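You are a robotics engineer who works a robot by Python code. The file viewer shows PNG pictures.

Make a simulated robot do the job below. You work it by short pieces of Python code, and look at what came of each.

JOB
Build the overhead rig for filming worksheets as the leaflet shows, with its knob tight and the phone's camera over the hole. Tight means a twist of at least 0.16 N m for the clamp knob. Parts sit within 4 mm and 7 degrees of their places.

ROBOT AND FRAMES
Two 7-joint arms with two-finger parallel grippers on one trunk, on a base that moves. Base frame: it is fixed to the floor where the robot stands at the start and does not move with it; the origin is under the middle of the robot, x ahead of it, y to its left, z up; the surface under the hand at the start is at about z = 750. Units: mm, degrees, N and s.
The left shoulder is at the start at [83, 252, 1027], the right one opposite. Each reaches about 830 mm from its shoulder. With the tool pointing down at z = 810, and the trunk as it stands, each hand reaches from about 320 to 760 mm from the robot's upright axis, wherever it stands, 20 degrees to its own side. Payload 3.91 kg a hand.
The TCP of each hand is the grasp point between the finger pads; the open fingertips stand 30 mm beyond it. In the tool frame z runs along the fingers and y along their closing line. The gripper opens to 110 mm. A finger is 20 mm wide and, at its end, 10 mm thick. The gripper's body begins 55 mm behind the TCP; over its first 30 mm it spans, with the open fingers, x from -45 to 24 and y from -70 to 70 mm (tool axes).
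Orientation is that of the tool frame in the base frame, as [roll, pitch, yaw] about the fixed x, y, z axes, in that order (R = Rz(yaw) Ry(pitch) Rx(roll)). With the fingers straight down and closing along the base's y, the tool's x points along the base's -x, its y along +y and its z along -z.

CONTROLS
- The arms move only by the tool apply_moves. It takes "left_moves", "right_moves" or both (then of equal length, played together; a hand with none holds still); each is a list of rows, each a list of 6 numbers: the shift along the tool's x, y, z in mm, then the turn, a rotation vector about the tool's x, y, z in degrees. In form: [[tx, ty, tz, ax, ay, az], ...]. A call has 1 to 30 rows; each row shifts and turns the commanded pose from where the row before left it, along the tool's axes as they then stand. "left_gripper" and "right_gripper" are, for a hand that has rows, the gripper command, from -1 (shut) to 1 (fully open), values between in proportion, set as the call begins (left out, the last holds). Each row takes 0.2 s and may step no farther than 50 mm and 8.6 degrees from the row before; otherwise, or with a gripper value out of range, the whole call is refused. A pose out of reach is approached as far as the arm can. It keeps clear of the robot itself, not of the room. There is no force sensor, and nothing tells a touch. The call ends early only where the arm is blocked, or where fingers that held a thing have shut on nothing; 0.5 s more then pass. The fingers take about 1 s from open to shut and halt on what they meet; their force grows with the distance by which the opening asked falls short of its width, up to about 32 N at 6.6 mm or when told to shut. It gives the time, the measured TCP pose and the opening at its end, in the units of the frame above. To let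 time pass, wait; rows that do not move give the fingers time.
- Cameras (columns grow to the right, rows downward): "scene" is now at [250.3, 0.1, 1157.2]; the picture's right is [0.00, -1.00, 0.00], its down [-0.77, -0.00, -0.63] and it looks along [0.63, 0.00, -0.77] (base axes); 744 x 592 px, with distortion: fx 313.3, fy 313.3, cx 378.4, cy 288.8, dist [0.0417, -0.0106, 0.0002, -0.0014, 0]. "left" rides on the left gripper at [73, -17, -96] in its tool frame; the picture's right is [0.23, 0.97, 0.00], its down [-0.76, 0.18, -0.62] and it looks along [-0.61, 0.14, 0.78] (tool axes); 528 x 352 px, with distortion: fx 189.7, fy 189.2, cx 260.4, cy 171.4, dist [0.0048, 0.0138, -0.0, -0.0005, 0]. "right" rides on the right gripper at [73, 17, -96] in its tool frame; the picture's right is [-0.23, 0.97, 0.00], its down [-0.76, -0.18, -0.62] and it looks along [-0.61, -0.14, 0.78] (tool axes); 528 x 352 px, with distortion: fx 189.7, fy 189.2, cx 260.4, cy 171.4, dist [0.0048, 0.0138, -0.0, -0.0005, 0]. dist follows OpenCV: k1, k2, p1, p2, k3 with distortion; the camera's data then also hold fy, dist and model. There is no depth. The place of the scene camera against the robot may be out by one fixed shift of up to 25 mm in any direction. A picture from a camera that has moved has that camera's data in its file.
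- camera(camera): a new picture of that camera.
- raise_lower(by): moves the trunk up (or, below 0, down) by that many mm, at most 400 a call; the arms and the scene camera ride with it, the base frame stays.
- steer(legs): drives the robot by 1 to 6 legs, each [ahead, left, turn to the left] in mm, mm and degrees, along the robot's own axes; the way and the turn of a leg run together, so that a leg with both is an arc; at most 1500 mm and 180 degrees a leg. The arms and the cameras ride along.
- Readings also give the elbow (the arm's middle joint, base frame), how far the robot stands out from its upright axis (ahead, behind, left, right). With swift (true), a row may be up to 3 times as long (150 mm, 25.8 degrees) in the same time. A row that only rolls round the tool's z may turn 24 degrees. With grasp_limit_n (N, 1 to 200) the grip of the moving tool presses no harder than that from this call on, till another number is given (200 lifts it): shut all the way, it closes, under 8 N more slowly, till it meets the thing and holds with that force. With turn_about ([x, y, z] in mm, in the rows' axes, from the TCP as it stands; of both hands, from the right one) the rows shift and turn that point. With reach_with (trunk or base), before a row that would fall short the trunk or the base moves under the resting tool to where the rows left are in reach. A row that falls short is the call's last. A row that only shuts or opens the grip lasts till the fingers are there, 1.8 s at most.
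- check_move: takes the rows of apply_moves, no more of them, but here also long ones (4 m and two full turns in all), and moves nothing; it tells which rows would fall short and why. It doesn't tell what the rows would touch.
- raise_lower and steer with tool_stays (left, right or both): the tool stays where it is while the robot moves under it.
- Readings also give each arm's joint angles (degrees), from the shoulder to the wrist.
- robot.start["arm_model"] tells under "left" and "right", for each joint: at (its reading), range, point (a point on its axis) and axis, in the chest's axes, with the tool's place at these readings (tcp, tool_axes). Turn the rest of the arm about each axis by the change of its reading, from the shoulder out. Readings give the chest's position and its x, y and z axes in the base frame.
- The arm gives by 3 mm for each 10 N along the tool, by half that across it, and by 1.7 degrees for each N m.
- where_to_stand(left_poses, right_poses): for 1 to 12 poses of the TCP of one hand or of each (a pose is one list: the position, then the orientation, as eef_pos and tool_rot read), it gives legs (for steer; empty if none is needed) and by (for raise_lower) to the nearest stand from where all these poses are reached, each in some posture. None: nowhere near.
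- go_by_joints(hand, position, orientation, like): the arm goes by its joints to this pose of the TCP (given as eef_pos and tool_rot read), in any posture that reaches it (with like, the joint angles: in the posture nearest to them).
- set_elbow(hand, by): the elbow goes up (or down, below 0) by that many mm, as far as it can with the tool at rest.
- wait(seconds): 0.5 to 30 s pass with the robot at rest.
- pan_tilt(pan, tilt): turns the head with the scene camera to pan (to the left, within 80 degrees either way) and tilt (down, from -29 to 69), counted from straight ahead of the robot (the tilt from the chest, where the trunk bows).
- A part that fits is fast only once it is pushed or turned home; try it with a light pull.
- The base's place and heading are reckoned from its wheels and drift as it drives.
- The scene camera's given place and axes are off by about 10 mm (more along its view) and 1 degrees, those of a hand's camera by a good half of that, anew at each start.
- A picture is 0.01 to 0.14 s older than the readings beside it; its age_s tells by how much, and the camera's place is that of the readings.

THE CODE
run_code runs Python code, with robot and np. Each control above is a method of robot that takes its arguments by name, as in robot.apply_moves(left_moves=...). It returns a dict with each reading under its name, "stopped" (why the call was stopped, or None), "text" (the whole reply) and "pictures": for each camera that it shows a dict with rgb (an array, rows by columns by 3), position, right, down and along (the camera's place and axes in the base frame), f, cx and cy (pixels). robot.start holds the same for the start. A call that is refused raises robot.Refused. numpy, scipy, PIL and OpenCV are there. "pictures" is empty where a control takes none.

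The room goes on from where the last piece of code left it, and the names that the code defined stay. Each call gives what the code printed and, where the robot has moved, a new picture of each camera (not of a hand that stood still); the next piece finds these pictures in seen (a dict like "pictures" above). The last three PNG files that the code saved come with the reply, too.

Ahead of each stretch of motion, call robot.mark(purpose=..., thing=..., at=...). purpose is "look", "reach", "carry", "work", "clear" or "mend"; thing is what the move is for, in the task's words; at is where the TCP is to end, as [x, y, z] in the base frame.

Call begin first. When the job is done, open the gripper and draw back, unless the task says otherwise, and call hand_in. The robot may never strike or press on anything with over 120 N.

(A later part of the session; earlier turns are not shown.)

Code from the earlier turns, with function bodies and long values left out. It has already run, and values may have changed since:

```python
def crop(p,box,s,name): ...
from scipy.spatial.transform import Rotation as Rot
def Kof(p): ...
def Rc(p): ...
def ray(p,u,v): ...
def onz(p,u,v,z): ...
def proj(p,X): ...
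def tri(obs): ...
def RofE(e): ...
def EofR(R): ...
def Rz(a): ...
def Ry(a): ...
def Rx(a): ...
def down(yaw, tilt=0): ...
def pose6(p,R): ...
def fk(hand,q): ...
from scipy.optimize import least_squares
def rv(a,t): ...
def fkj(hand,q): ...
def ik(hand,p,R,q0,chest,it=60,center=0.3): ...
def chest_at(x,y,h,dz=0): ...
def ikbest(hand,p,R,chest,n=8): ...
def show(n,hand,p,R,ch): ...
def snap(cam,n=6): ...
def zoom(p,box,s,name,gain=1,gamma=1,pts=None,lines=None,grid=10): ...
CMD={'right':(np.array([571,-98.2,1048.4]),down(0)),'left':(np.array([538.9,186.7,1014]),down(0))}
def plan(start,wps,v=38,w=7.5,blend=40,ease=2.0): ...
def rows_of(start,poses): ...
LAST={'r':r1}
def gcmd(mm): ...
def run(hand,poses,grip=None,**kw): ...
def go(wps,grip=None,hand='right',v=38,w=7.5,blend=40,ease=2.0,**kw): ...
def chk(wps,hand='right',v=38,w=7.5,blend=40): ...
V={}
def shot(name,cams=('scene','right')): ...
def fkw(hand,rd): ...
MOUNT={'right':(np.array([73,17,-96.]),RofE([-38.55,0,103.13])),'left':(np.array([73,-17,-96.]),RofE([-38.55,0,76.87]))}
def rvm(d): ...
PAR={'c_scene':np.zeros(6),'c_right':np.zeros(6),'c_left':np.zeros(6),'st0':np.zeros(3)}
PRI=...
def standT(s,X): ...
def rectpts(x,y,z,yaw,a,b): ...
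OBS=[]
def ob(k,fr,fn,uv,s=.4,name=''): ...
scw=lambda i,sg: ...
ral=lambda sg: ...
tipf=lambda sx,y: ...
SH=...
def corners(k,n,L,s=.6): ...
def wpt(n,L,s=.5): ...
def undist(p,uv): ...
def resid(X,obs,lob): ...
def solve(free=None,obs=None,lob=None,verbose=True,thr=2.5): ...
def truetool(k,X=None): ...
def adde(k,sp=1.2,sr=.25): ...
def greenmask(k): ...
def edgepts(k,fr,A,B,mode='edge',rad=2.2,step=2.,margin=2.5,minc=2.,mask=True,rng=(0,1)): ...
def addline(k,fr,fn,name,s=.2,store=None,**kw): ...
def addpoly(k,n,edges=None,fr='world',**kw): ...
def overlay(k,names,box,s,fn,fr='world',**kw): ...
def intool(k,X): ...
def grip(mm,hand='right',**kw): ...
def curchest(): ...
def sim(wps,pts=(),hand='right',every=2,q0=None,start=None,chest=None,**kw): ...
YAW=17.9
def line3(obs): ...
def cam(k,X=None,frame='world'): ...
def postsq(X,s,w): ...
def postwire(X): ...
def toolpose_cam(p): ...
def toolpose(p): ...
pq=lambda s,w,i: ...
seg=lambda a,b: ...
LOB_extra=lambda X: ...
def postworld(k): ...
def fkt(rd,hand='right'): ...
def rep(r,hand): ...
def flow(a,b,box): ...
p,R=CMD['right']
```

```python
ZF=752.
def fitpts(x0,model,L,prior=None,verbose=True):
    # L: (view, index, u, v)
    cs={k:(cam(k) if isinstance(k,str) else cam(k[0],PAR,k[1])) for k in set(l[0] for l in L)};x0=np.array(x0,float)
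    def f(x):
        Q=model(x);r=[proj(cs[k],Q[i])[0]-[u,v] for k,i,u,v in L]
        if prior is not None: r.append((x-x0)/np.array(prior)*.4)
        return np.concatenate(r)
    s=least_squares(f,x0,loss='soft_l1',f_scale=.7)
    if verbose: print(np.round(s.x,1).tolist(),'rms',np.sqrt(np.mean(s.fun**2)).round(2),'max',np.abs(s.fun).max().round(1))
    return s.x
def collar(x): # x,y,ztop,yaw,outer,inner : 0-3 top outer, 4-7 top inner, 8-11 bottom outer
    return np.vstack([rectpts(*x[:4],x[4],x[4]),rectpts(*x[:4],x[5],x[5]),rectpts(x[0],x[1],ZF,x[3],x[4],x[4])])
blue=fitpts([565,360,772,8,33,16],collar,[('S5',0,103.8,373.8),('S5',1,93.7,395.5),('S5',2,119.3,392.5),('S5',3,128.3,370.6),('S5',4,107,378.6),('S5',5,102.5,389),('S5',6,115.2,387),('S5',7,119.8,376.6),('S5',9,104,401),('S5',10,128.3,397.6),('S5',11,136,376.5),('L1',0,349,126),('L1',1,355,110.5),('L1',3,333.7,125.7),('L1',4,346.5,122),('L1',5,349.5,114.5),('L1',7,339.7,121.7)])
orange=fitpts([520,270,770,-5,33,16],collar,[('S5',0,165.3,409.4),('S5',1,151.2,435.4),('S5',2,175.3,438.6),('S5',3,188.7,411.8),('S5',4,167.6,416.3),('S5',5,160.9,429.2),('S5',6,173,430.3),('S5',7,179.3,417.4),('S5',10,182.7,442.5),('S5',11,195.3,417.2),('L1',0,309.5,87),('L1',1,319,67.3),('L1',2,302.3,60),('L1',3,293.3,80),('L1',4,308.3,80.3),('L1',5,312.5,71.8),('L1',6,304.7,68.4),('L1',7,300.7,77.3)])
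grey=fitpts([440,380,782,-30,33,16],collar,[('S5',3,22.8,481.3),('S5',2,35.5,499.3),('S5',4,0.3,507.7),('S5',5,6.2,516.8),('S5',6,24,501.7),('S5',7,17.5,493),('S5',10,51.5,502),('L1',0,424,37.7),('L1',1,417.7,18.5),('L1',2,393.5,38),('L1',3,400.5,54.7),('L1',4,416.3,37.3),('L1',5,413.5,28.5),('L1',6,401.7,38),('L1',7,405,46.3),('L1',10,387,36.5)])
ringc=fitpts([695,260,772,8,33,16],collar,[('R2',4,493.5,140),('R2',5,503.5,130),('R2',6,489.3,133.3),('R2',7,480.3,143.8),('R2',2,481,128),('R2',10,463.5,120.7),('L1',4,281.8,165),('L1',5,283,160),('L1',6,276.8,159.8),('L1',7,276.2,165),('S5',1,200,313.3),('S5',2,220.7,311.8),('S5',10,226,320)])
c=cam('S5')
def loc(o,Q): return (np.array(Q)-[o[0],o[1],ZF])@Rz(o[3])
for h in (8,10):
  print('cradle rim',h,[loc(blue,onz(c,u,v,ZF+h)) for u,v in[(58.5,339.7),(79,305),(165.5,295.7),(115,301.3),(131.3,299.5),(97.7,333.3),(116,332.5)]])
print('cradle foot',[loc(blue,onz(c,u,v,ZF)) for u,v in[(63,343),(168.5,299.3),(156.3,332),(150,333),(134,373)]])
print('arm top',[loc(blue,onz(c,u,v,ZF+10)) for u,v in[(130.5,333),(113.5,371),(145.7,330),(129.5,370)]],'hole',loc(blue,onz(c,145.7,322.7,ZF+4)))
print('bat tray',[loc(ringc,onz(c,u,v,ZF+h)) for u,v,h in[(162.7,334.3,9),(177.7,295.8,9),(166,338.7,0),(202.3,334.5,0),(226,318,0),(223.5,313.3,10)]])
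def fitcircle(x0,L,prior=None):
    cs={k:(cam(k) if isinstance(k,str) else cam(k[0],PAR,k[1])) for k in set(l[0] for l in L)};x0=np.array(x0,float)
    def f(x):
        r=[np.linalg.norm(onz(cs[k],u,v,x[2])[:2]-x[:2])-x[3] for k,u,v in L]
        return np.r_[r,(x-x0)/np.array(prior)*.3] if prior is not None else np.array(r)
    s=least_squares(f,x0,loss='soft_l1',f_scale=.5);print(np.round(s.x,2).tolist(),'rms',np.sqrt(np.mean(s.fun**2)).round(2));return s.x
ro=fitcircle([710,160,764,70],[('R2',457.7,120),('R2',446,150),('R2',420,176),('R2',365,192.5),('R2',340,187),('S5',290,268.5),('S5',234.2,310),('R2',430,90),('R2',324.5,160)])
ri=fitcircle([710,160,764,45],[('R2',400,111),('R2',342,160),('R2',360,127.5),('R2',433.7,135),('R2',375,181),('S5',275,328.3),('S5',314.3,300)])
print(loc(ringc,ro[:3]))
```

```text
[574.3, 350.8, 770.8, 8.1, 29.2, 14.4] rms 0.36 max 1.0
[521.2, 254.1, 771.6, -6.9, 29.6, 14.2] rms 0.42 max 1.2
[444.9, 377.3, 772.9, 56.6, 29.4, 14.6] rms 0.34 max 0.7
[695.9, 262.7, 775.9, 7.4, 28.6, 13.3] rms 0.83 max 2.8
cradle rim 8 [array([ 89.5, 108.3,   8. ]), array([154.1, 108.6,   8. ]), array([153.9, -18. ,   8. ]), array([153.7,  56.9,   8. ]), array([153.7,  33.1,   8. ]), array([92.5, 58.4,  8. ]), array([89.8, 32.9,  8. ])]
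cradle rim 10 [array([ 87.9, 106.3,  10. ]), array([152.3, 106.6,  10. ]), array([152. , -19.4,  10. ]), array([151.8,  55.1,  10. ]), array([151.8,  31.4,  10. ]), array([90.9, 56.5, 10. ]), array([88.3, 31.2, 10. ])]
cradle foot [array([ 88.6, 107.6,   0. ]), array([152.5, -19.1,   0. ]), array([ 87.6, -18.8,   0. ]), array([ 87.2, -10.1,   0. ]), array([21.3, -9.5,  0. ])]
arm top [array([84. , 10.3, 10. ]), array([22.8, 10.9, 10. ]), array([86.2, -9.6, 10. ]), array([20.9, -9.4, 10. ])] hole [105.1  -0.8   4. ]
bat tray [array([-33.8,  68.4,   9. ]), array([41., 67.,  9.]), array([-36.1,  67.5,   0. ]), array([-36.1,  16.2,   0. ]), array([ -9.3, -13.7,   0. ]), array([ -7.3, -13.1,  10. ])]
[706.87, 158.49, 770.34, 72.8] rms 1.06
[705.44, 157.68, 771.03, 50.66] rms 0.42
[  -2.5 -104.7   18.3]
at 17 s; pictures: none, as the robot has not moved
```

```python
p,R=CMD['right']
wp=[(p-30*R[:,2]+[0,0,4],R),(p-38*R[:,2]+Rz(YAW)@[-70,0,12],down(-76,-78)),([600,-130,860],down(-90,-28))]
q=sim(wp,[np.array([0,-30,30]),np.array([0,30,30])],every=1,blend=12)
ch=chest_at(119,220,8,80)
for n,pp,RR in [('ring',[696,255,790],down(-82.6,-26)),('ringtop',[722,-213,1075],down(-162,-26)),('ringseat',[722,-213,960],down(-162,-26)),('bat',[771,-197,970],down(-72)),('knob',[731,-210,1070],down(0)),('ball',[712,-150,1130],down(-162,-20)),('grey',[445,377,790],down(-123,-26)),('cradle',[580,351,790],down(8,-26)),('clip',[505,385,800],down(-150))]:
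    show(n,'right',pp,RR,ch)
```

```text
0 e0 [100.  38. -68.  48. -20. 100. -98.] el [ 494. -433.  923.] wr [ 799. -420.  871.] [ 702. -220.  871.] [ 759. -202.  871.]
1 e0 [101.  40. -68.  47. -21. 102. -98.] el [ 490. -442.  930.] wr [ 795. -445.  880.] [ 700. -244.  874.] [ 758. -226.  874.]
2 e0 [100.  50. -69.  64. -23.  93. -96.] el [ 451. -491.  940.] wr [ 756. -460.  905.] [ 669. -258.  875.] [ 727. -242.  875.]
3 e0 [100.  58. -70.  76. -26.  86. -93.] el [ 420. -519.  954.] wr [ 722. -461.  928.] [ 643. -260.  874.] [ 702. -246.  874.]
4 e0 [101.  61. -71.  85. -32.  79. -87.] el [ 411. -528.  963.] wr [ 704. -434.  946.] [ 632. -239.  868.] [ 691. -227.  867.]
5 e0 [104.  62. -73.  94. -39.  72. -80.] el [ 406. -533.  972.] wr [ 687. -404.  964.] [ 622. -217.  862.] [ 681. -207.  860.]
6 e0 [106.  63. -75. 101. -47.  67. -70.] el [ 406. -534.  980.] wr [ 669. -371.  980.] [ 612. -196.  856.] [ 671. -188.  854.]
7 e0 [109.  62. -77. 107. -55.  64. -59.] el [ 412. -532.  988.] wr [ 651. -336.  995.] [ 601. -176.  850.] [ 661. -170.  848.]
8 e0 [113.  60. -79. 113. -65.  63. -47.] el [ 424. -525.  995.] wr [ 634. -299. 1008.] [ 591. -156.  844.] [ 651. -152.  843.]
9 e0 [116.  56. -81. 118. -74.  64. -35.] el [ 441. -513. 1001.] wr [ 617. -260. 1019.] [ 580. -136.  839.] [ 640. -134.  838.]
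10 e0 [118.  53. -82. 120. -80.  67. -26.] el [ 457. -500. 1006.] wr [ 604. -230. 1026.] [ 573. -121.  835.] [ 633. -120.  835.]
11 e0 [118.  52. -82. 121. -82.  68. -23.] el [ 462. -495. 1006.] wr [ 600. -219. 1028.] [ 570. -116.  834.] [ 630. -116.  834.]
ring 
     48 [104.  25. -84.  80. -92.  63. -39.] [544. -87. 999.]
     33 [ 86.  18. -54.  80.  67. -82. 137.] [508. -60. 918.]
ringtop 
     26 [121.  78. -62.  93. -92.  89.   5.] [ 375. -321. 1116.]
ringseat 
     44 [103.  82. -63.  98. -94.  71.   5.] [ 351. -332. 1095.]
bat 
     19 [130.  58. -90.  67. -89.  96. -91.] [ 470. -255. 1127.]
     17 [127.  58. -84.  67.  88. -98.  89.] [ 471. -255. 1119.]
knob 
     7 [ 142.   62.  -89.   72.  -87.  108. -162.] [ 445. -272. 1162.]
     6 [ 140.   62.  -87.   72.   92. -109.   18.] [ 446. -272. 1159.]
     0 [126.  -3.  64.  72.  96. 115. 120.] [ 567.   18. 1132.]
ball 
     14 [137.  69. -71.  93. -89. 101.  15.] [ 417. -295. 1150.]
     7 [ 136.   68.  -69.   93.   91. -102. -165.] [ 419. -294. 1146.]
grey 
     26 [ 106.    3. -104.  116.   43.  -76. -109.] [546.  38. 997.]
     25 [ 109.    2. -106.  116. -136.   74.   73.] [ 550.   42. 1011.]
cradle 
     18 [108.  -5. -92.  57. 100. -93.  62.] [ 540.   85. 1015.]
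     18 [ 111.   -5.  -97.   57.  -75.   90. -118.] [ 543.   86. 1028.]
clip 
     18 [ 112.   -5.  -98.   89.   78.  -83. -107.] [ 545.   82. 1033.]
     18 [ 115.   -5. -101.   89.  -99.   80.   74.] [ 548.   85. 1048.]
at 17 s; pictures: none, as the robot has not moved
```

```python
p,R=CMD['right']
robot.mark(purpose="clear",thing="post",at=[float(x) for x in p-32*R[:,2]+[0,0,90]])
run('right',[(p+[0,0,-1],R)]*2+plan((p+[0,0,-1],R),[(p-32*R[:,2]+[0,0,4],down(YAW-90,-80))],v=20),grip=44)
r=robot.raise_lower(by=90);LAST['r']=r;print(r['text'])
```

```text
t 18.4 stop None | cmd [ 747.3 -261.6  874.1] meas-cmd [-0.3 -1.1  0.4] fk-cmd [-1.1 -0.4  0.1] rot [-0.08, 0.25, -0.12] gap 44.1 
   q [105.6, 39.2, -72.7, 46.0, -25.4, 101.1, -98.1] elbow [499.5, -438.9, 950.5] chest [216.4, -0.1, 1038.7]
time: 20.0
left_eef_pos: [541.1, 188.2, 1102.7]
left_tool_rot: [-180.0, -0.1, -179.9]
left_finger_gap: 110.0
left_joint angles: [124.1, 42.1, -61.5, 119.7, 111.0, -115.2, 83.4]
left_elbow: [478.5, 454.7, 1152.7]
right_eef_pos: [748.1, -262.2, 963.4]
right_tool_rot: [179.3, -80.0, 108.5]
right_finger_gap: 44.1
right_joint angles: [95.0, 31.1, -47.5, 36.9, -46.0, 109.4, -93.5]
right_elbow: [496.5, -407.1, 1013.0]
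trunk travel left (down, up): [-378.0, 136.0]
robot x, y, heading: [149.3, -3.4, 0.2]
stands out: [701.0, 298.0, 531.0, 501.0]
chest position: [201.1, -0.2, 1124.3]
chest axes: [[0.8771, 0.0004, -0.4804], [-0.0004, 1.0, 0.0001], [0.4804, 0.0001, 0.8771]]
head pan, tilt: [0.1, 50.6]
at 20 s; pictures: scene, right, left
```

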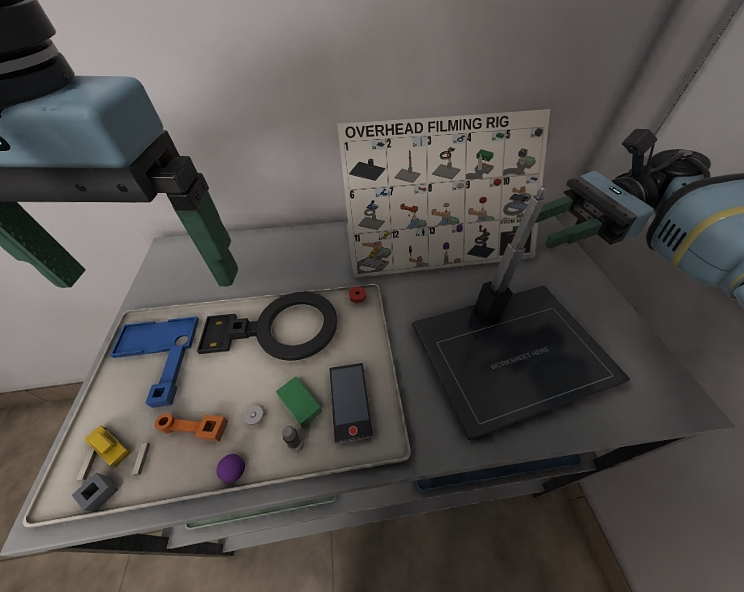

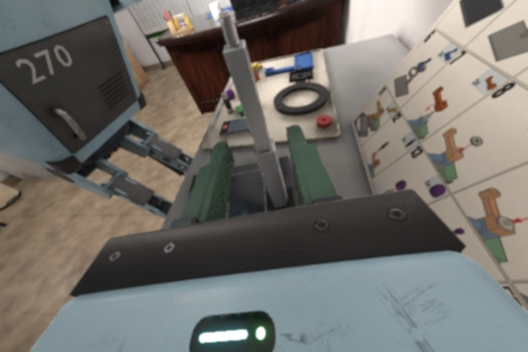

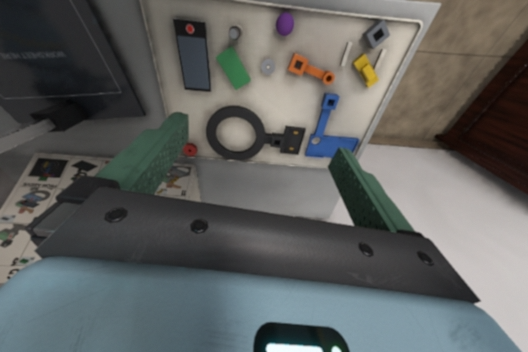

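```python
CMD['right']=(np.array([747.3,-261.9,963.9]),down(YAW-90,-80));CMD['left']=(np.array([540,187.5,1103.4]),down(0))
shot('10',('scene','right','left'))
print(V['S10']['position'],EofR(Rc(V['S10'])))
CH=curchest();rep(LAST['r'],'right');print(toolpose_cam(V['R10'])[0])
def boxpts(lo,hi,st=6):
    g=[np.linspace(a,b,max(2,int((b-a)/st)+1)) for a,b in zip(lo,hi)];G=np.stack(np.meshgrid(*g,indexing='ij'),-1);m=np.ones(G.shape[:3],bool);m[1:-1,1:-1,1:-1]=False;return G[m]
def handpts(gap):
    h=gap/2;d={}
    d['fing']=np.vstack([boxpts([-10,h,10],[10,h+10,30],4),boxpts([-10,-h-10,10],[10,-h,30],4),boxpts([-10,h,-55],[10,h+15,10],4),boxpts([-10,-h-15,-55],[10,-h,10],4)])
    d['body']=np.vstack([boxpts([-24,-56,-100],[24,56,-55]),boxpts([-45,-22,-100],[-24,22,-55]),boxpts([-38,-38,-160],[38,38,-100],10)])
    t,Rm=MOUNT['right'];d['cam']=np.vstack([t+boxpts([-15,-15,-28],[15,15,3])@Rm.T,np.linspace([35,8,-115],[80,18,-112],8)+[0,0,8]])
    return d
def segd(Q,a,b):
    a=np.array(a,float);b=np.array(b,float);t=np.clip((Q-a)@(b-a)/((b-a)@(b-a)),0,1);return np.linalg.norm(Q-a-t[:,None]*(b-a),axis=1).min()
POST=np.array([731.6,-209.9])
def postclear(ps,gap):
    H=handpts(gap);return {n:round(min(segd(p+Q@R.T,[*POST,760],[*POST,1033]) for p,R in ps)-12) for n,Q in H.items()}
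def tipat(X,R,d=30): return (np.array(X,float)-d*R[:,2],R)
def rig(a,b,z): return np.r_[POST,0]+Rz(YAW)@[a,b,z]
wp=[tipat(rig(-45,-48,950),down(-68,-52)),tipat(rig(-112,-5,925),down(-74,-30)),tipat([625,-75,860],down(-88,-26))]
sim(wp,every=1);print(postclear(plan(CMD['right'],wp),44));chk(wp)
```

```text
[ 375.6   -0.1 1249.6] [-140.6    0.   -89.9]
t 20.0 stop None | cmd [ 747.3 -261.9  963.9] meas-cmd [ 0.8 -0.3 -0.5] fk-cmd [0.4 0.2 0.8] rot [0.04, -0.12, -0.09] gap 44.1 
   q [95.0, 31.1, -47.5, 36.9, -46.0, 109.4, -93.5] elbow [496.5, -407.1, 1013.0] chest [201.1, -0.2, 1124.3]
[ 746.7 -261.4  963.4]
0 e0 [ 96.  33. -51.  39. -44. 108. -94.] el [ 496. -411. 1018.] wr [ 803. -441. 1003.]
1 e0 [ 97.  36. -55.  44. -45. 106. -93.] el [ 489. -427. 1025.] wr [ 797. -441. 1021.]
2 e0 [ 99.  40. -59.  51. -47. 104. -93.] el [ 480. -445. 1037.] wr [ 789. -440. 1043.]
3 e0 [101.  44. -64.  58. -49. 101. -91.] el [ 470. -462. 1049.] wr [ 777. -435. 1065.]
4 e0 [103.  48. -67.  67. -52.  97. -89.] el [ 456. -481. 1060.] wr [ 759. -425. 1083.]
5 e0 [105.  53. -70.  78. -55.  92. -83.] el [ 439. -500. 1070.] wr [ 732. -408. 1097.]
6 e0 [106.  57. -73.  89. -60.  87. -76.] el [ 420. -516. 1078.] wr [ 698. -385. 1107.]
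7 e0 [107.  59. -76. 100. -66.  82. -66.] el [ 411. -524. 1083.] wr [ 665. -351. 1110.]
8 e0 [107.  57. -78. 106. -71.  78. -57.] el [ 420. -517. 1081.] wr [ 650. -312. 1102.]
9 e0 [107.  54. -79. 108. -75.  74. -50.] el [ 435. -504. 1076.] wr [ 645. -277. 1091.]
10 e0 [107.  50. -81. 109. -79.  71. -42.] el [ 452. -488. 1070.] wr [ 639. -242. 1080.]
11 e0 [106.  45. -82. 109. -84.  69. -34.] el [ 469. -468. 1064.] wr [ 634. -207. 1069.]
12 e0 [106.  42. -84. 109. -88.  68. -28.] el [ 482. -451. 1059.] wr [ 630. -180. 1061.]
13 e0 [106.  40. -84. 109. -89.  67. -26.] el [ 486. -445. 1057.] wr [ 628. -171. 1058.]
{'fing': 16, 'body': 28, 'cam': 59}
14 rows: every row is in reach
at 20 s; pictures: scene
```

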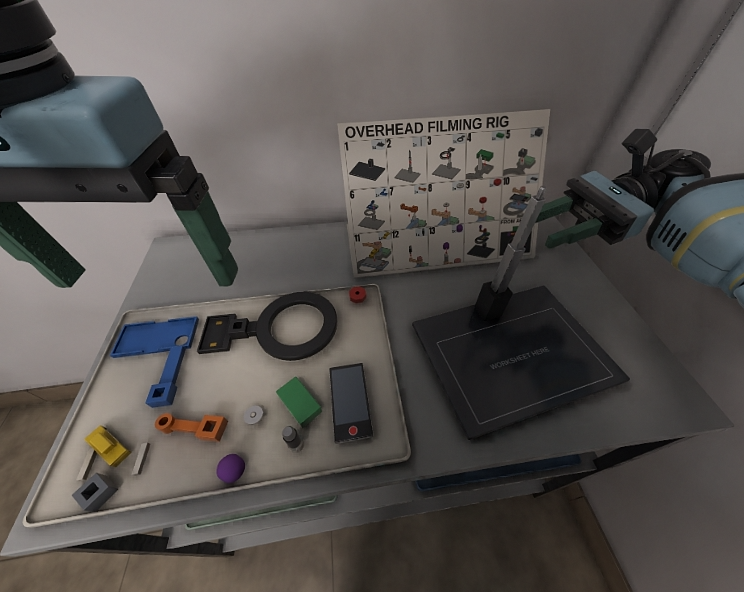

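```python
wp=[tipat(rig(-45,-48,950),down(-66,-50)),tipat(rig(-108,-5,925),down(-66,-28)),tipat([630,-70,860],down(-88,-26))]
sim(wp,every=2);pc=postclear(plan(CMD['right'],wp),44);print(pc)
assert min(pc.values())>12
robot.mark(purpose="reach",thing="ring light",at=[696,250,786])
go(wp)
shot('11',('scene','right'))
r=robot.steer(legs=[[-8,222,8]]);LAST['r']=r;print(r['text'])
```

```text
0 e0 [ 96.  32. -51.  38. -45. 109. -94.] el [ 497. -411. 1018.] wr [ 803. -440. 1003.]
2 e0 [ 99.  39. -60.  49. -47. 105. -94.] el [ 483. -441. 1038.] wr [ 792. -438. 1044.]
4 e0 [104.  46. -68.  64. -52. 100. -91.] el [ 464. -473. 1063.] wr [ 768. -421. 1085.]
6 e0 [108.  54. -75.  85. -60.  91. -82.] el [ 435. -505. 1082.] wr [ 714. -378. 1110.]
8 e0 [110.  55. -80. 102. -70.  81. -63.] el [ 432. -508. 1086.] wr [ 664. -304. 1105.]
10 e0 [109.  48. -83. 107. -78.  72. -45.] el [ 460. -480. 1076.] wr [ 649. -236. 1082.]
12 e0 [107.  41. -85. 108. -87.  67. -29.] el [ 486. -446. 1064.] wr [ 635. -175. 1061.]
13 e0 [107.  39. -85. 108. -88.  67. -26.] el [ 490. -440. 1061.] wr [ 633. -166. 1058.]
{'fing': 16, 'body': 20, 'cam': 55}
t 23.3 stop None | cmd [630.5 -83.1 887. ] meas-cmd [-0.2 -0.7 -0.8] fk-cmd [-0.3 -0.6  0.8] rot [-0.2, 0.08, -0.26] gap 44.1 
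   q [93.2, 36.6, -67.3, 107.6, -96.0, 79.1, -26.6] elbow [480.6, -428.6, 1001.1] chest [201.1, -0.0, 1124.0]
time: 26.2
left_eef_pos: [484.2, 460.2, 1102.6]
left_tool_rot: [180.0, 0.0, -171.9]
left_finger_gap: 110.0
left_joint angles: [124.2, 42.1, -61.5, 119.7, 111.1, -115.3, 83.4]
left_elbow: [389.6, 717.1, 1152.9]
right_eef_pos: [611.5, 204.1, 887.3]
right_tool_rot: [-180.0, -25.9, 99.8]
right_finger_gap: 44.1
right_joint angles: [93.2, 36.7, -67.2, 107.7, -96.0, 79.1, -26.7]
right_elbow: [509.3, -157.0, 1001.7]
trunk travel left (down, up): [-378.0, 136.0]
robot x, y, heading: [125.3, 219.4, 8.4]
stands out: [538.0, 299.0, 531.0, 502.0]
chest position: [175.4, 228.4, 1124.6]
chest axes: [[0.8684, 0.1218, -0.4807], [-0.139, 0.9903, -0.0002], [0.476, 0.067, 0.8769]]
head pan, tilt: [0.1, 50.6]
at 26 s; pictures: scene, right, left
```

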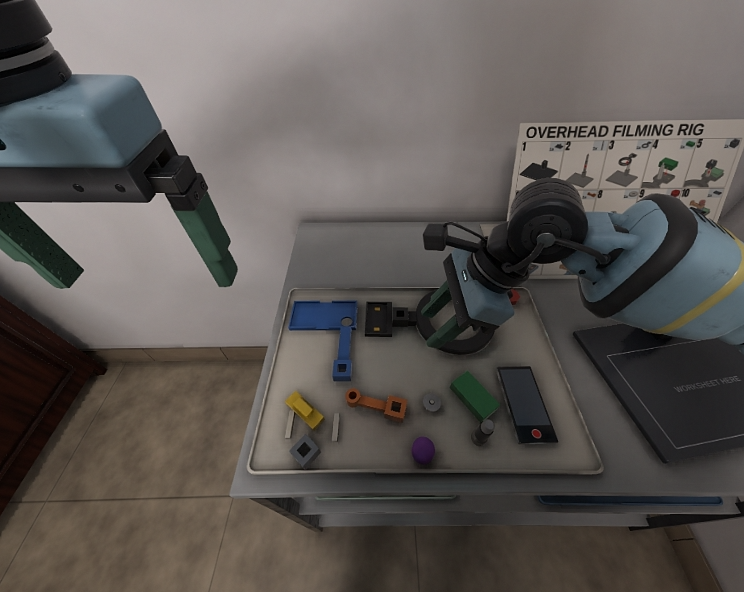

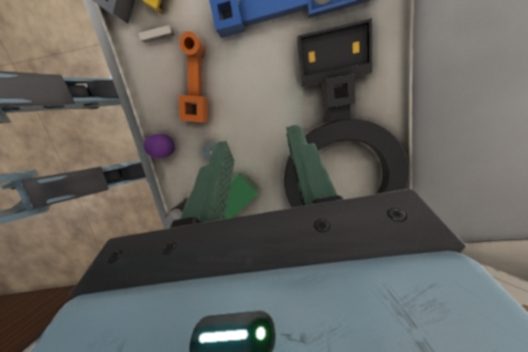

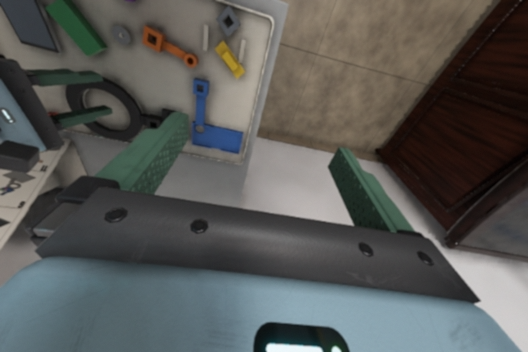

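```python
STAND=2
s12=snap('scene',3)
Ra=Rot.from_matrix(Rc(V['S11'])).as_matrix();Rb=Rot.from_matrix(Rc(s12)).as_matrix();dyaw=EofR(Rb@Ra.T)[2];A=Rz(dyaw);b=s12['position']-A@V['S11']['position'];b[2]=0
print(EofR(Rb@Ra.T).round(3).tolist(),s12['position'],V['S11']['position'])
for h in CMD: CMD[h]=(A@CMD[h][0]+b,A@CMD[h][1])
CH=(A@np.array([201.1,-.1,1124.1])+b,A@Rz(.04)@Ry(28.72))
rep(LAST['r'],'right')
shot('12',('scene','right','left'))
robot.mark(purpose="look",thing="rig and parts",at=[float(x) for x in CMD['right'][0]])
r=robot.pan_tilt(pan=-28,tilt=51);LAST['r']=r
shot('13',('scene','right'));rep(r,'right')
SH.update(bout=lambda X:rectpts(*X['blue'][:4],X['blue'][4],X['blue'][4]),bin=lambda X:rectpts(*X['blue'][:4],X['blue'][5],X['blue'][5]))
def addcollar(n,x):
    PAR[n]=np.array(x,float);SH[n+'_o']=lambda X:rectpts(*X[n][:4],X[n][4],X[n][4]);SH[n+'_i']=lambda X:rectpts(*X[n][:4],X[n][5],X[n][5])
del SH['bout'],SH['bin']
for n,x in dict(blue=blue,orange=orange,grey=grey,ringc=ringc).items(): addcollar(n,x)
names=[n for n in SH if n not in('thick','thin')]
overlay('S12',names,(240,270,744,490),3,'a.png',gain=1.5,grid=0)
overlay('R12',names,(80,0,420,230),5,'b.png',gain=1.4,gamma=.8)
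overlay('S10',names,(20,270,640,530),3,'c.png',gain=1.5,grid=0);
```

```text
[-0.01, -0.008, 7.969] [ 347.8  251.9 1249.2] [ 375.6    0.1 1249.2]
t 26.2 stop None | cmd [611.7 204.8 887. ] meas-cmd [-0.2 -0.7  0.3] fk-cmd [-0.1 -0.9  1.3] rot [-0.1, -0.02, -0.17] gap 44.1 
   q [93.2, 36.7, -67.2, 107.7, -96.0, 79.1, -26.7] elbow [509.3, -157.0, 1001.7] chest [175.4, 228.4, 1124.6]
t 27.5 stop None | cmd [611.7 204.8 887. ] meas-cmd [-0.1 -0.7  0.2] fk-cmd [-0.1 -0.9  1.3] rot [-0.1, -0.02, -0.17] gap 44.1 
   q [93.2, 36.7, -67.2, 107.7, -96.0, 79.1, -26.7] elbow [509.3, -157.0, 1001.7] chest [175.4, 228.4, 1124.6]
at 28 s; pictures: scene, a.png, b.png, c.png
```

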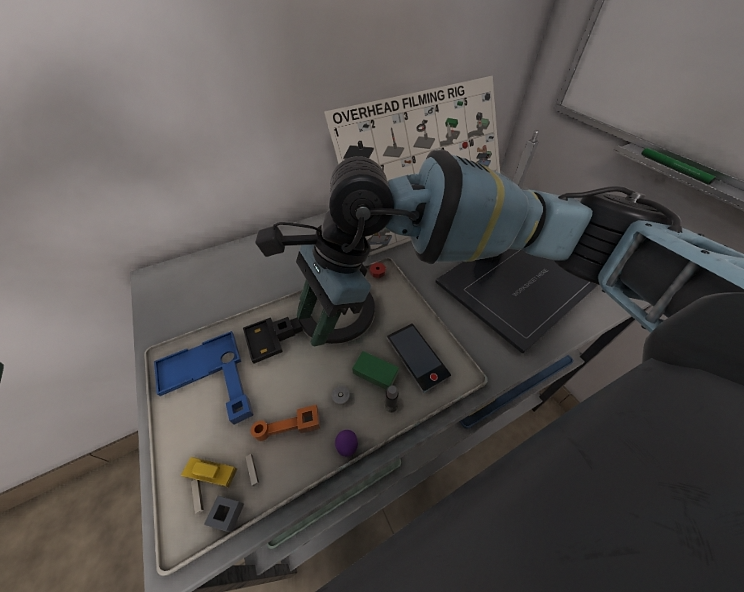

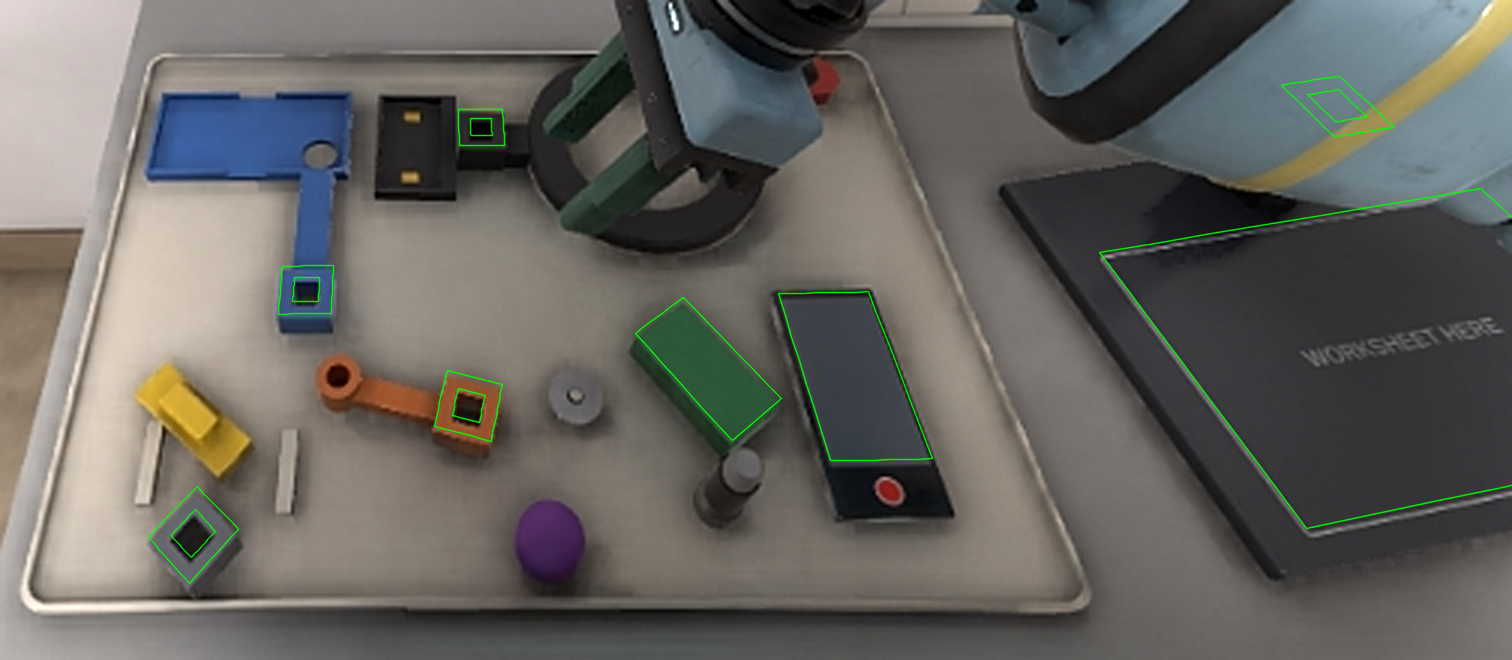

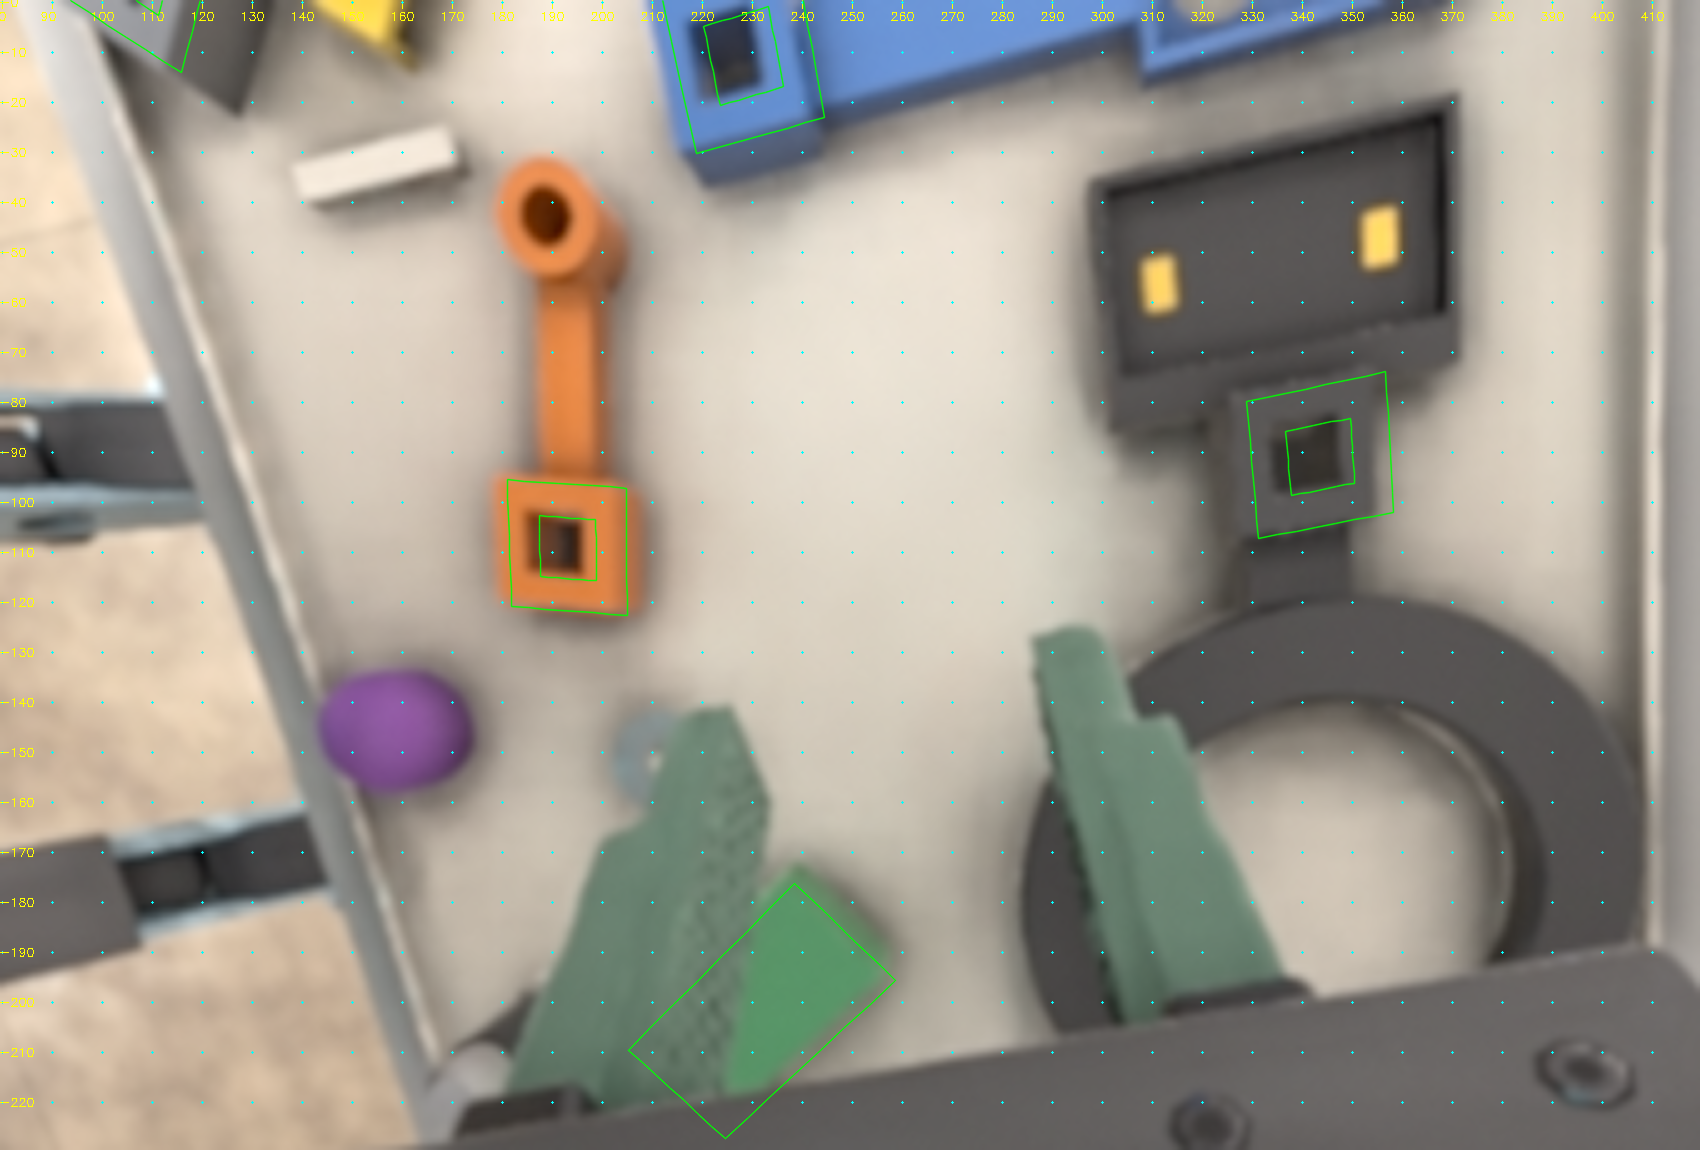

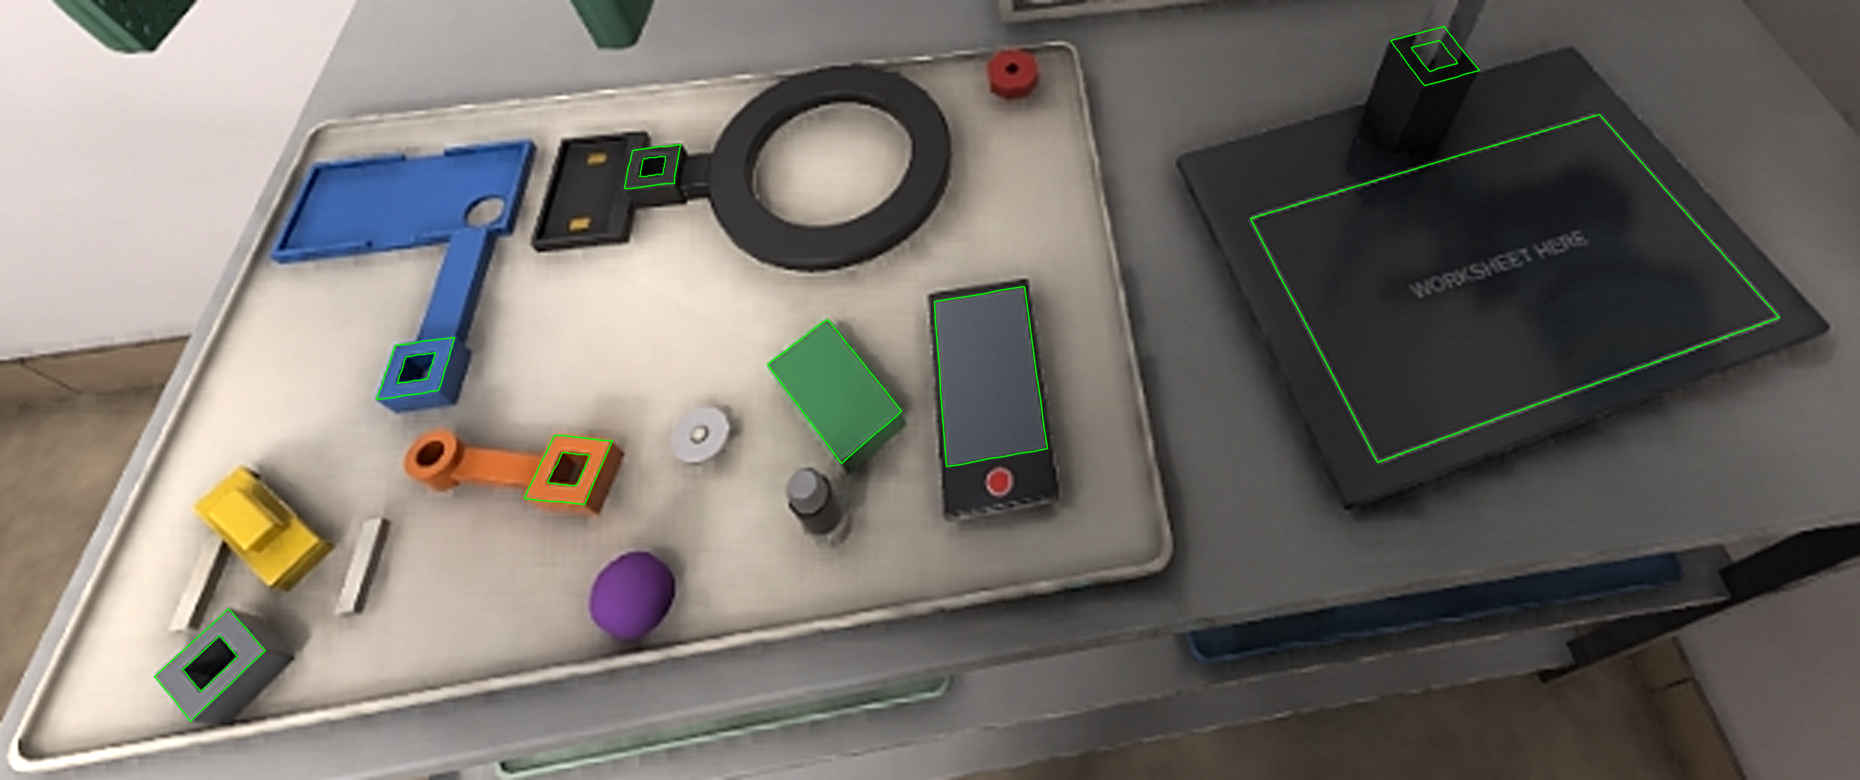

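```python
import time
PAR['st2']=np.array([2.5,0,0.]);PRI['st2']=(np.zeros(3),np.array([5,5,.6]))
for k in('R10','R11','R12'): adde(k,.8,.2)
adde('S10',1.,.05);adde('S12',1.,.05);adde('S13',5,.3)
OBS[:]=[o for o in OBS if not(o[0] in('S0','R0','L0'))]
n0=len(OBS)
corners('S12','rect',[(607.7,356.3),(676.7,448.3)]);corners('R12','orange_i',[(195.7,102.3),(184.8,101.7),(185,113.7),(196,114.3)]);corners('R12','ringc_i',[(347.3,82),(333.5,85),(334.7,98.3),(348.3,95.5)])
solve(['st2'],OBS[n0:],[],False);del OBS[n0:];print(PAR['st2'])
def blob(k,uv,colfn,r=6):
    im=V[k]['f32'];u,v=uv
    for it in range(3):
        x0,y0=int(round(u))-r,int(round(v))-r;w=colfn(im[y0:y0+2*r+1,x0:x0+2*r+1]);w=np.clip(w-(w.max()+np.median(w))*.4,0,None);Y,X=np.mgrid[:2*r+1,:2*r+1];u,v=x0+(w*X).sum()/w.sum(),y0+(w*Y).sum()/w.sum()
    return u,v
gold=lambda I:I[...,0]-I[...,2];red=lambda I:I[...,0]-I[...,1]
n0=len(OBS)
for k,rr in(('S10',5),('S12',5),('S13',5),('R12',10)):
    for n,f in(('g1',gold),('g2',gold),('btn',red)):
        if n=='btn' and k[0]=='R': continue
        uv=blob(k,proj(cam(k),PAR[n])[0],f,rr+2*(n=='btn'));wpt(n,[(k,*uv)],.2)
solve(['e_S13','st2'],OBS[n0:],[],False)
for k in('S10','S12','S13','R11'):
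    addpoly(k,'rect',[0,1] if k in('S12','S13') else None,mode='ridge',s=.12);addpoly(k,'scr',rad=1.3,s=.3)
for k in('S10','S12','S13'): addpoly(k,'bat',mask=False,s=.35,rad=1.3)
for k in('S1','S10','S12','S13','R12'):
    for n in('blue','orange','grey','ringc'):
        if (k,n)!=('S1','ringc'): addpoly(k,n+'_i',rad=1.5,minc=1,s=.25);addpoly(k,n+'_o',rad=1.3,minc=1,s=.35)
addpoly('R2','ringc_i',rad=1.5,minc=1,s=.25)
PAR['post']=np.array([731.6,-209.9,930,1015,1033.]);PRI['post']=(PAR['post'].copy(),np.array([3,3,4,4,4.]))
SH['p_sh']=lambda X:rectpts(X['post'][0],X['post'][1],X['post'][2],X['rect'][3],20,20)
SH['p_top']=lambda X:rectpts(X['post'][0],X['post'][1],X['post'][3],X['rect'][3],14,14)
def circ(x,y,z,r,n=24): a=np.linspace(0,2*np.pi,n,endpoint=False);return np.stack([x+r*np.cos(a),y+r*np.sin(a),z+0*a],1)
SH['p_stud']=lambda X:circ(X['post'][0],X['post'][1],X['post'][4],4)
t0=time.time();solve();print(time.time()-t0)
overlay('R10',['p_sh','p_top','p_stud','sout'],(190,0,330,220),7,'a.png',gain=1.4)
overlay('S13',['p_sh','p_top','p_stud'],(495,115,555,185),14,'b.png',gain=1.8)
overlay('S10',['p_sh','p_top','p_stud'],(490,175,560,265),12,'c.png',gain=1.6);
```

```text
[ 4.  -2.7  0.2]
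rms 0.58 929
  c_scene [-6.97, 1.56, -13.41, 1.21, 0.4, 0.52] +- [0.79, 0.66, 0.97, 0.05, 0.09, 0.09]
  c_right [1.61, -0.05, -0.76, -0.53, -0.1, 0.85] +- [0.2, 0.46, 0.53, 0.12, 0.09, 0.07]
  c_left [-2.66, 1.87, 4.37, 0.0, -0.14, -0.29] +- [0.22, 0.47, 0.52, 0.16, 0.13, 0.08]
  st0 [0.22, -0.4, 0.01] +- [0.44, 0.51, 0.05]
  screw [22.36, 45.52, 24.99, -63.0] +- [0.32, 0.16, 0.1, 0.56]
  rail [21.29, 54.92, -54.18] +- [0.39, 0.25, 0.59]
  tip [9.28, 29.72] +- [0.16, 0.49]
  led [23.45, 6.48, -86.81] +- [0.44, 0.15, 0.58]
  rect [630.38, -242.74, 762.49, 17.89, 148.34, 250.19] +- [0.7, 0.83, 0.91, 0.11, 0.41, 0.76]
  sock [731.34, -209.77, 832.46, 19.27, 36.76] +- [0.85, 0.8, 0.84, 0.26, 0.31]
  scr [569.87, 52.97, 762.56, 9.17, 90.47, 51.3] +- [0.52, 0.51, 0.88, 0.18, 0.29, 0.19]
  bat [558.04, 131.58, 772.87, 42.7, 68.69, 36.7] +- [0.58, 0.61, 0.87, 0.3, 0.31, 0.25]
  thick [660.81, 15.22, 771.07, 7.65, 169.32, 20.13] +- [0.67, 0.5, 1.02, 0.17, 0.77, 0.2]
  btn [513.84, 44.1, 761.71] +- [0.6, 0.58, 1.13]
  g1 [714.27, 308.75, 757.86] +- [0.89, 1.0, 1.06]
  g2 [666.8, 303.73, 757.81] +- [0.84, 0.97, 1.08]
  pin [539.06, 198.16, 764.4] +- [1.09, 1.22, 2.84]
  knob [773.7, 46.56, 771.74] +- [1.35, 0.89, 1.52]
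  e_R1 [-0.74, 1.04, -0.91, 0.14, -0.27, -0.04] +- [0.59, 0.61, 0.6, 0.09, 0.13, 0.1]
  e_R2 [-1.03, 0.35, 0.29, 0.1, -0.18, 0.12] +- [0.5, 0.48, 0.48, 0.08, 0.14, 0.1]
  e_L1 [0.3, 0.25, 0.1, 0.03, -0.04, -0.04] +- [0.73, 0.8, 0.78, 0.13, 0.17, 0.15]
  e_R3 [-0.04, -0.34, -0.33, 0.11, 0.42, 0.16] +- [0.5, 0.49, 0.55, 0.11, 0.17, 0.1]
  thin [534.42, -1.93, 768.5, 7.77, 85.88, 14.26] +- [1.41, 0.55, 1.32, 0.28, 1.97, 0.18]
  pin_h [-104.32, 0.03, 22.81, 0.16, 0.05, -0.08] +- [0.91, 0.28, 0.87, 0.31, 0.39, 0.13]
  e_R4 [-0.27, 0.32, -0.15, 0.05, -0.1, 0.03] +- [0.51, 0.49, 0.57, 0.12, 0.17, 0.1]
  e_R5 [0.4, -1.09, -0.8, 0.1, -0.06, -0.01] +- [0.92, 0.96, 0.81, 0.19, 0.19, 0.2]
  e_S5 [0.01, 0.01, 0.02, -0.0, -0.0, -0.0] +- [0.24, 0.23, 0.26, 0.03, 0.03, 0.04]
  blue [573.48, 350.07, 772.16, 7.61, 29.58, 14.47] +- [0.87, 1.06, 1.01, 0.78, 0.23, 0.19]
  orange [521.06, 254.14, 772.07, -7.02, 29.85, 14.46] +- [0.75, 0.85, 0.95, 0.7, 0.21, 0.19]
  grey [444.57, 376.2, 774.4, 56.52, 29.63, 14.66] +- [0.97, 1.16, 1.05, 0.64, 0.21, 0.16]
  ringc [695.4, 262.43, 776.21, 5.96, 29.93, 14.11] +- [0.81, 0.88, 0.97, 1.03, 0.3, 0.21]
  st2 [2.99, -1.22, 0.05] +- [0.93, 1.07, 0.05]
  e_R10 [0.0, 0.0, -0.0, -0.0, -0.0, -0.0] +- [0.8, 0.8, 0.8, 0.2, 0.2, 0.2]
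  e_R11 [0.64, -0.07, 0.81, 0.08, 0.06, 0.02] +- [0.66, 0.58, 0.65, 0.19, 0.19, 0.16]
  e_R12 [0.01, -0.27, 0.04, -0.02, -0.01, -0.03] +- [0.69, 0.7, 0.6, 0.17, 0.16, 0.11]
  e_S10 [0.21, -0.31, -0.19, 0.02, 0.01, -0.0] +- [0.38, 0.4, 0.32, 0.03, 0.04, 0.02]
  e_S12 [0.26, 0.44, -0.19, -0.0, -0.01, 0.01] +- [0.79, 0.77, 0.6, 0.04, 0.05, 0.05]
  e_S13 [-5.26, -1.32, -0.51, -0.01, -0.03, -0.02] +- [1.29, 1.23, 0.84, 0.09, 0.13, 0.06]
  post [731.6, -209.9, 930.0, 1015.0, 1033.0] +- [3.0, 3.0, 4.0, 4.0, 4.0]
  bad: [('R3', 'rect_e0', [0.4, -0.1]), ('R3', 'sout_e3', [-1.0, -0.8]), ('S5', 'pl2', [-0.7, -0.9]), ('R12', 'orange_i_e0', [-1.1, -0.0])]
29.04450798034668
at 28 s; pictures: a.png, b.png, c.png
```

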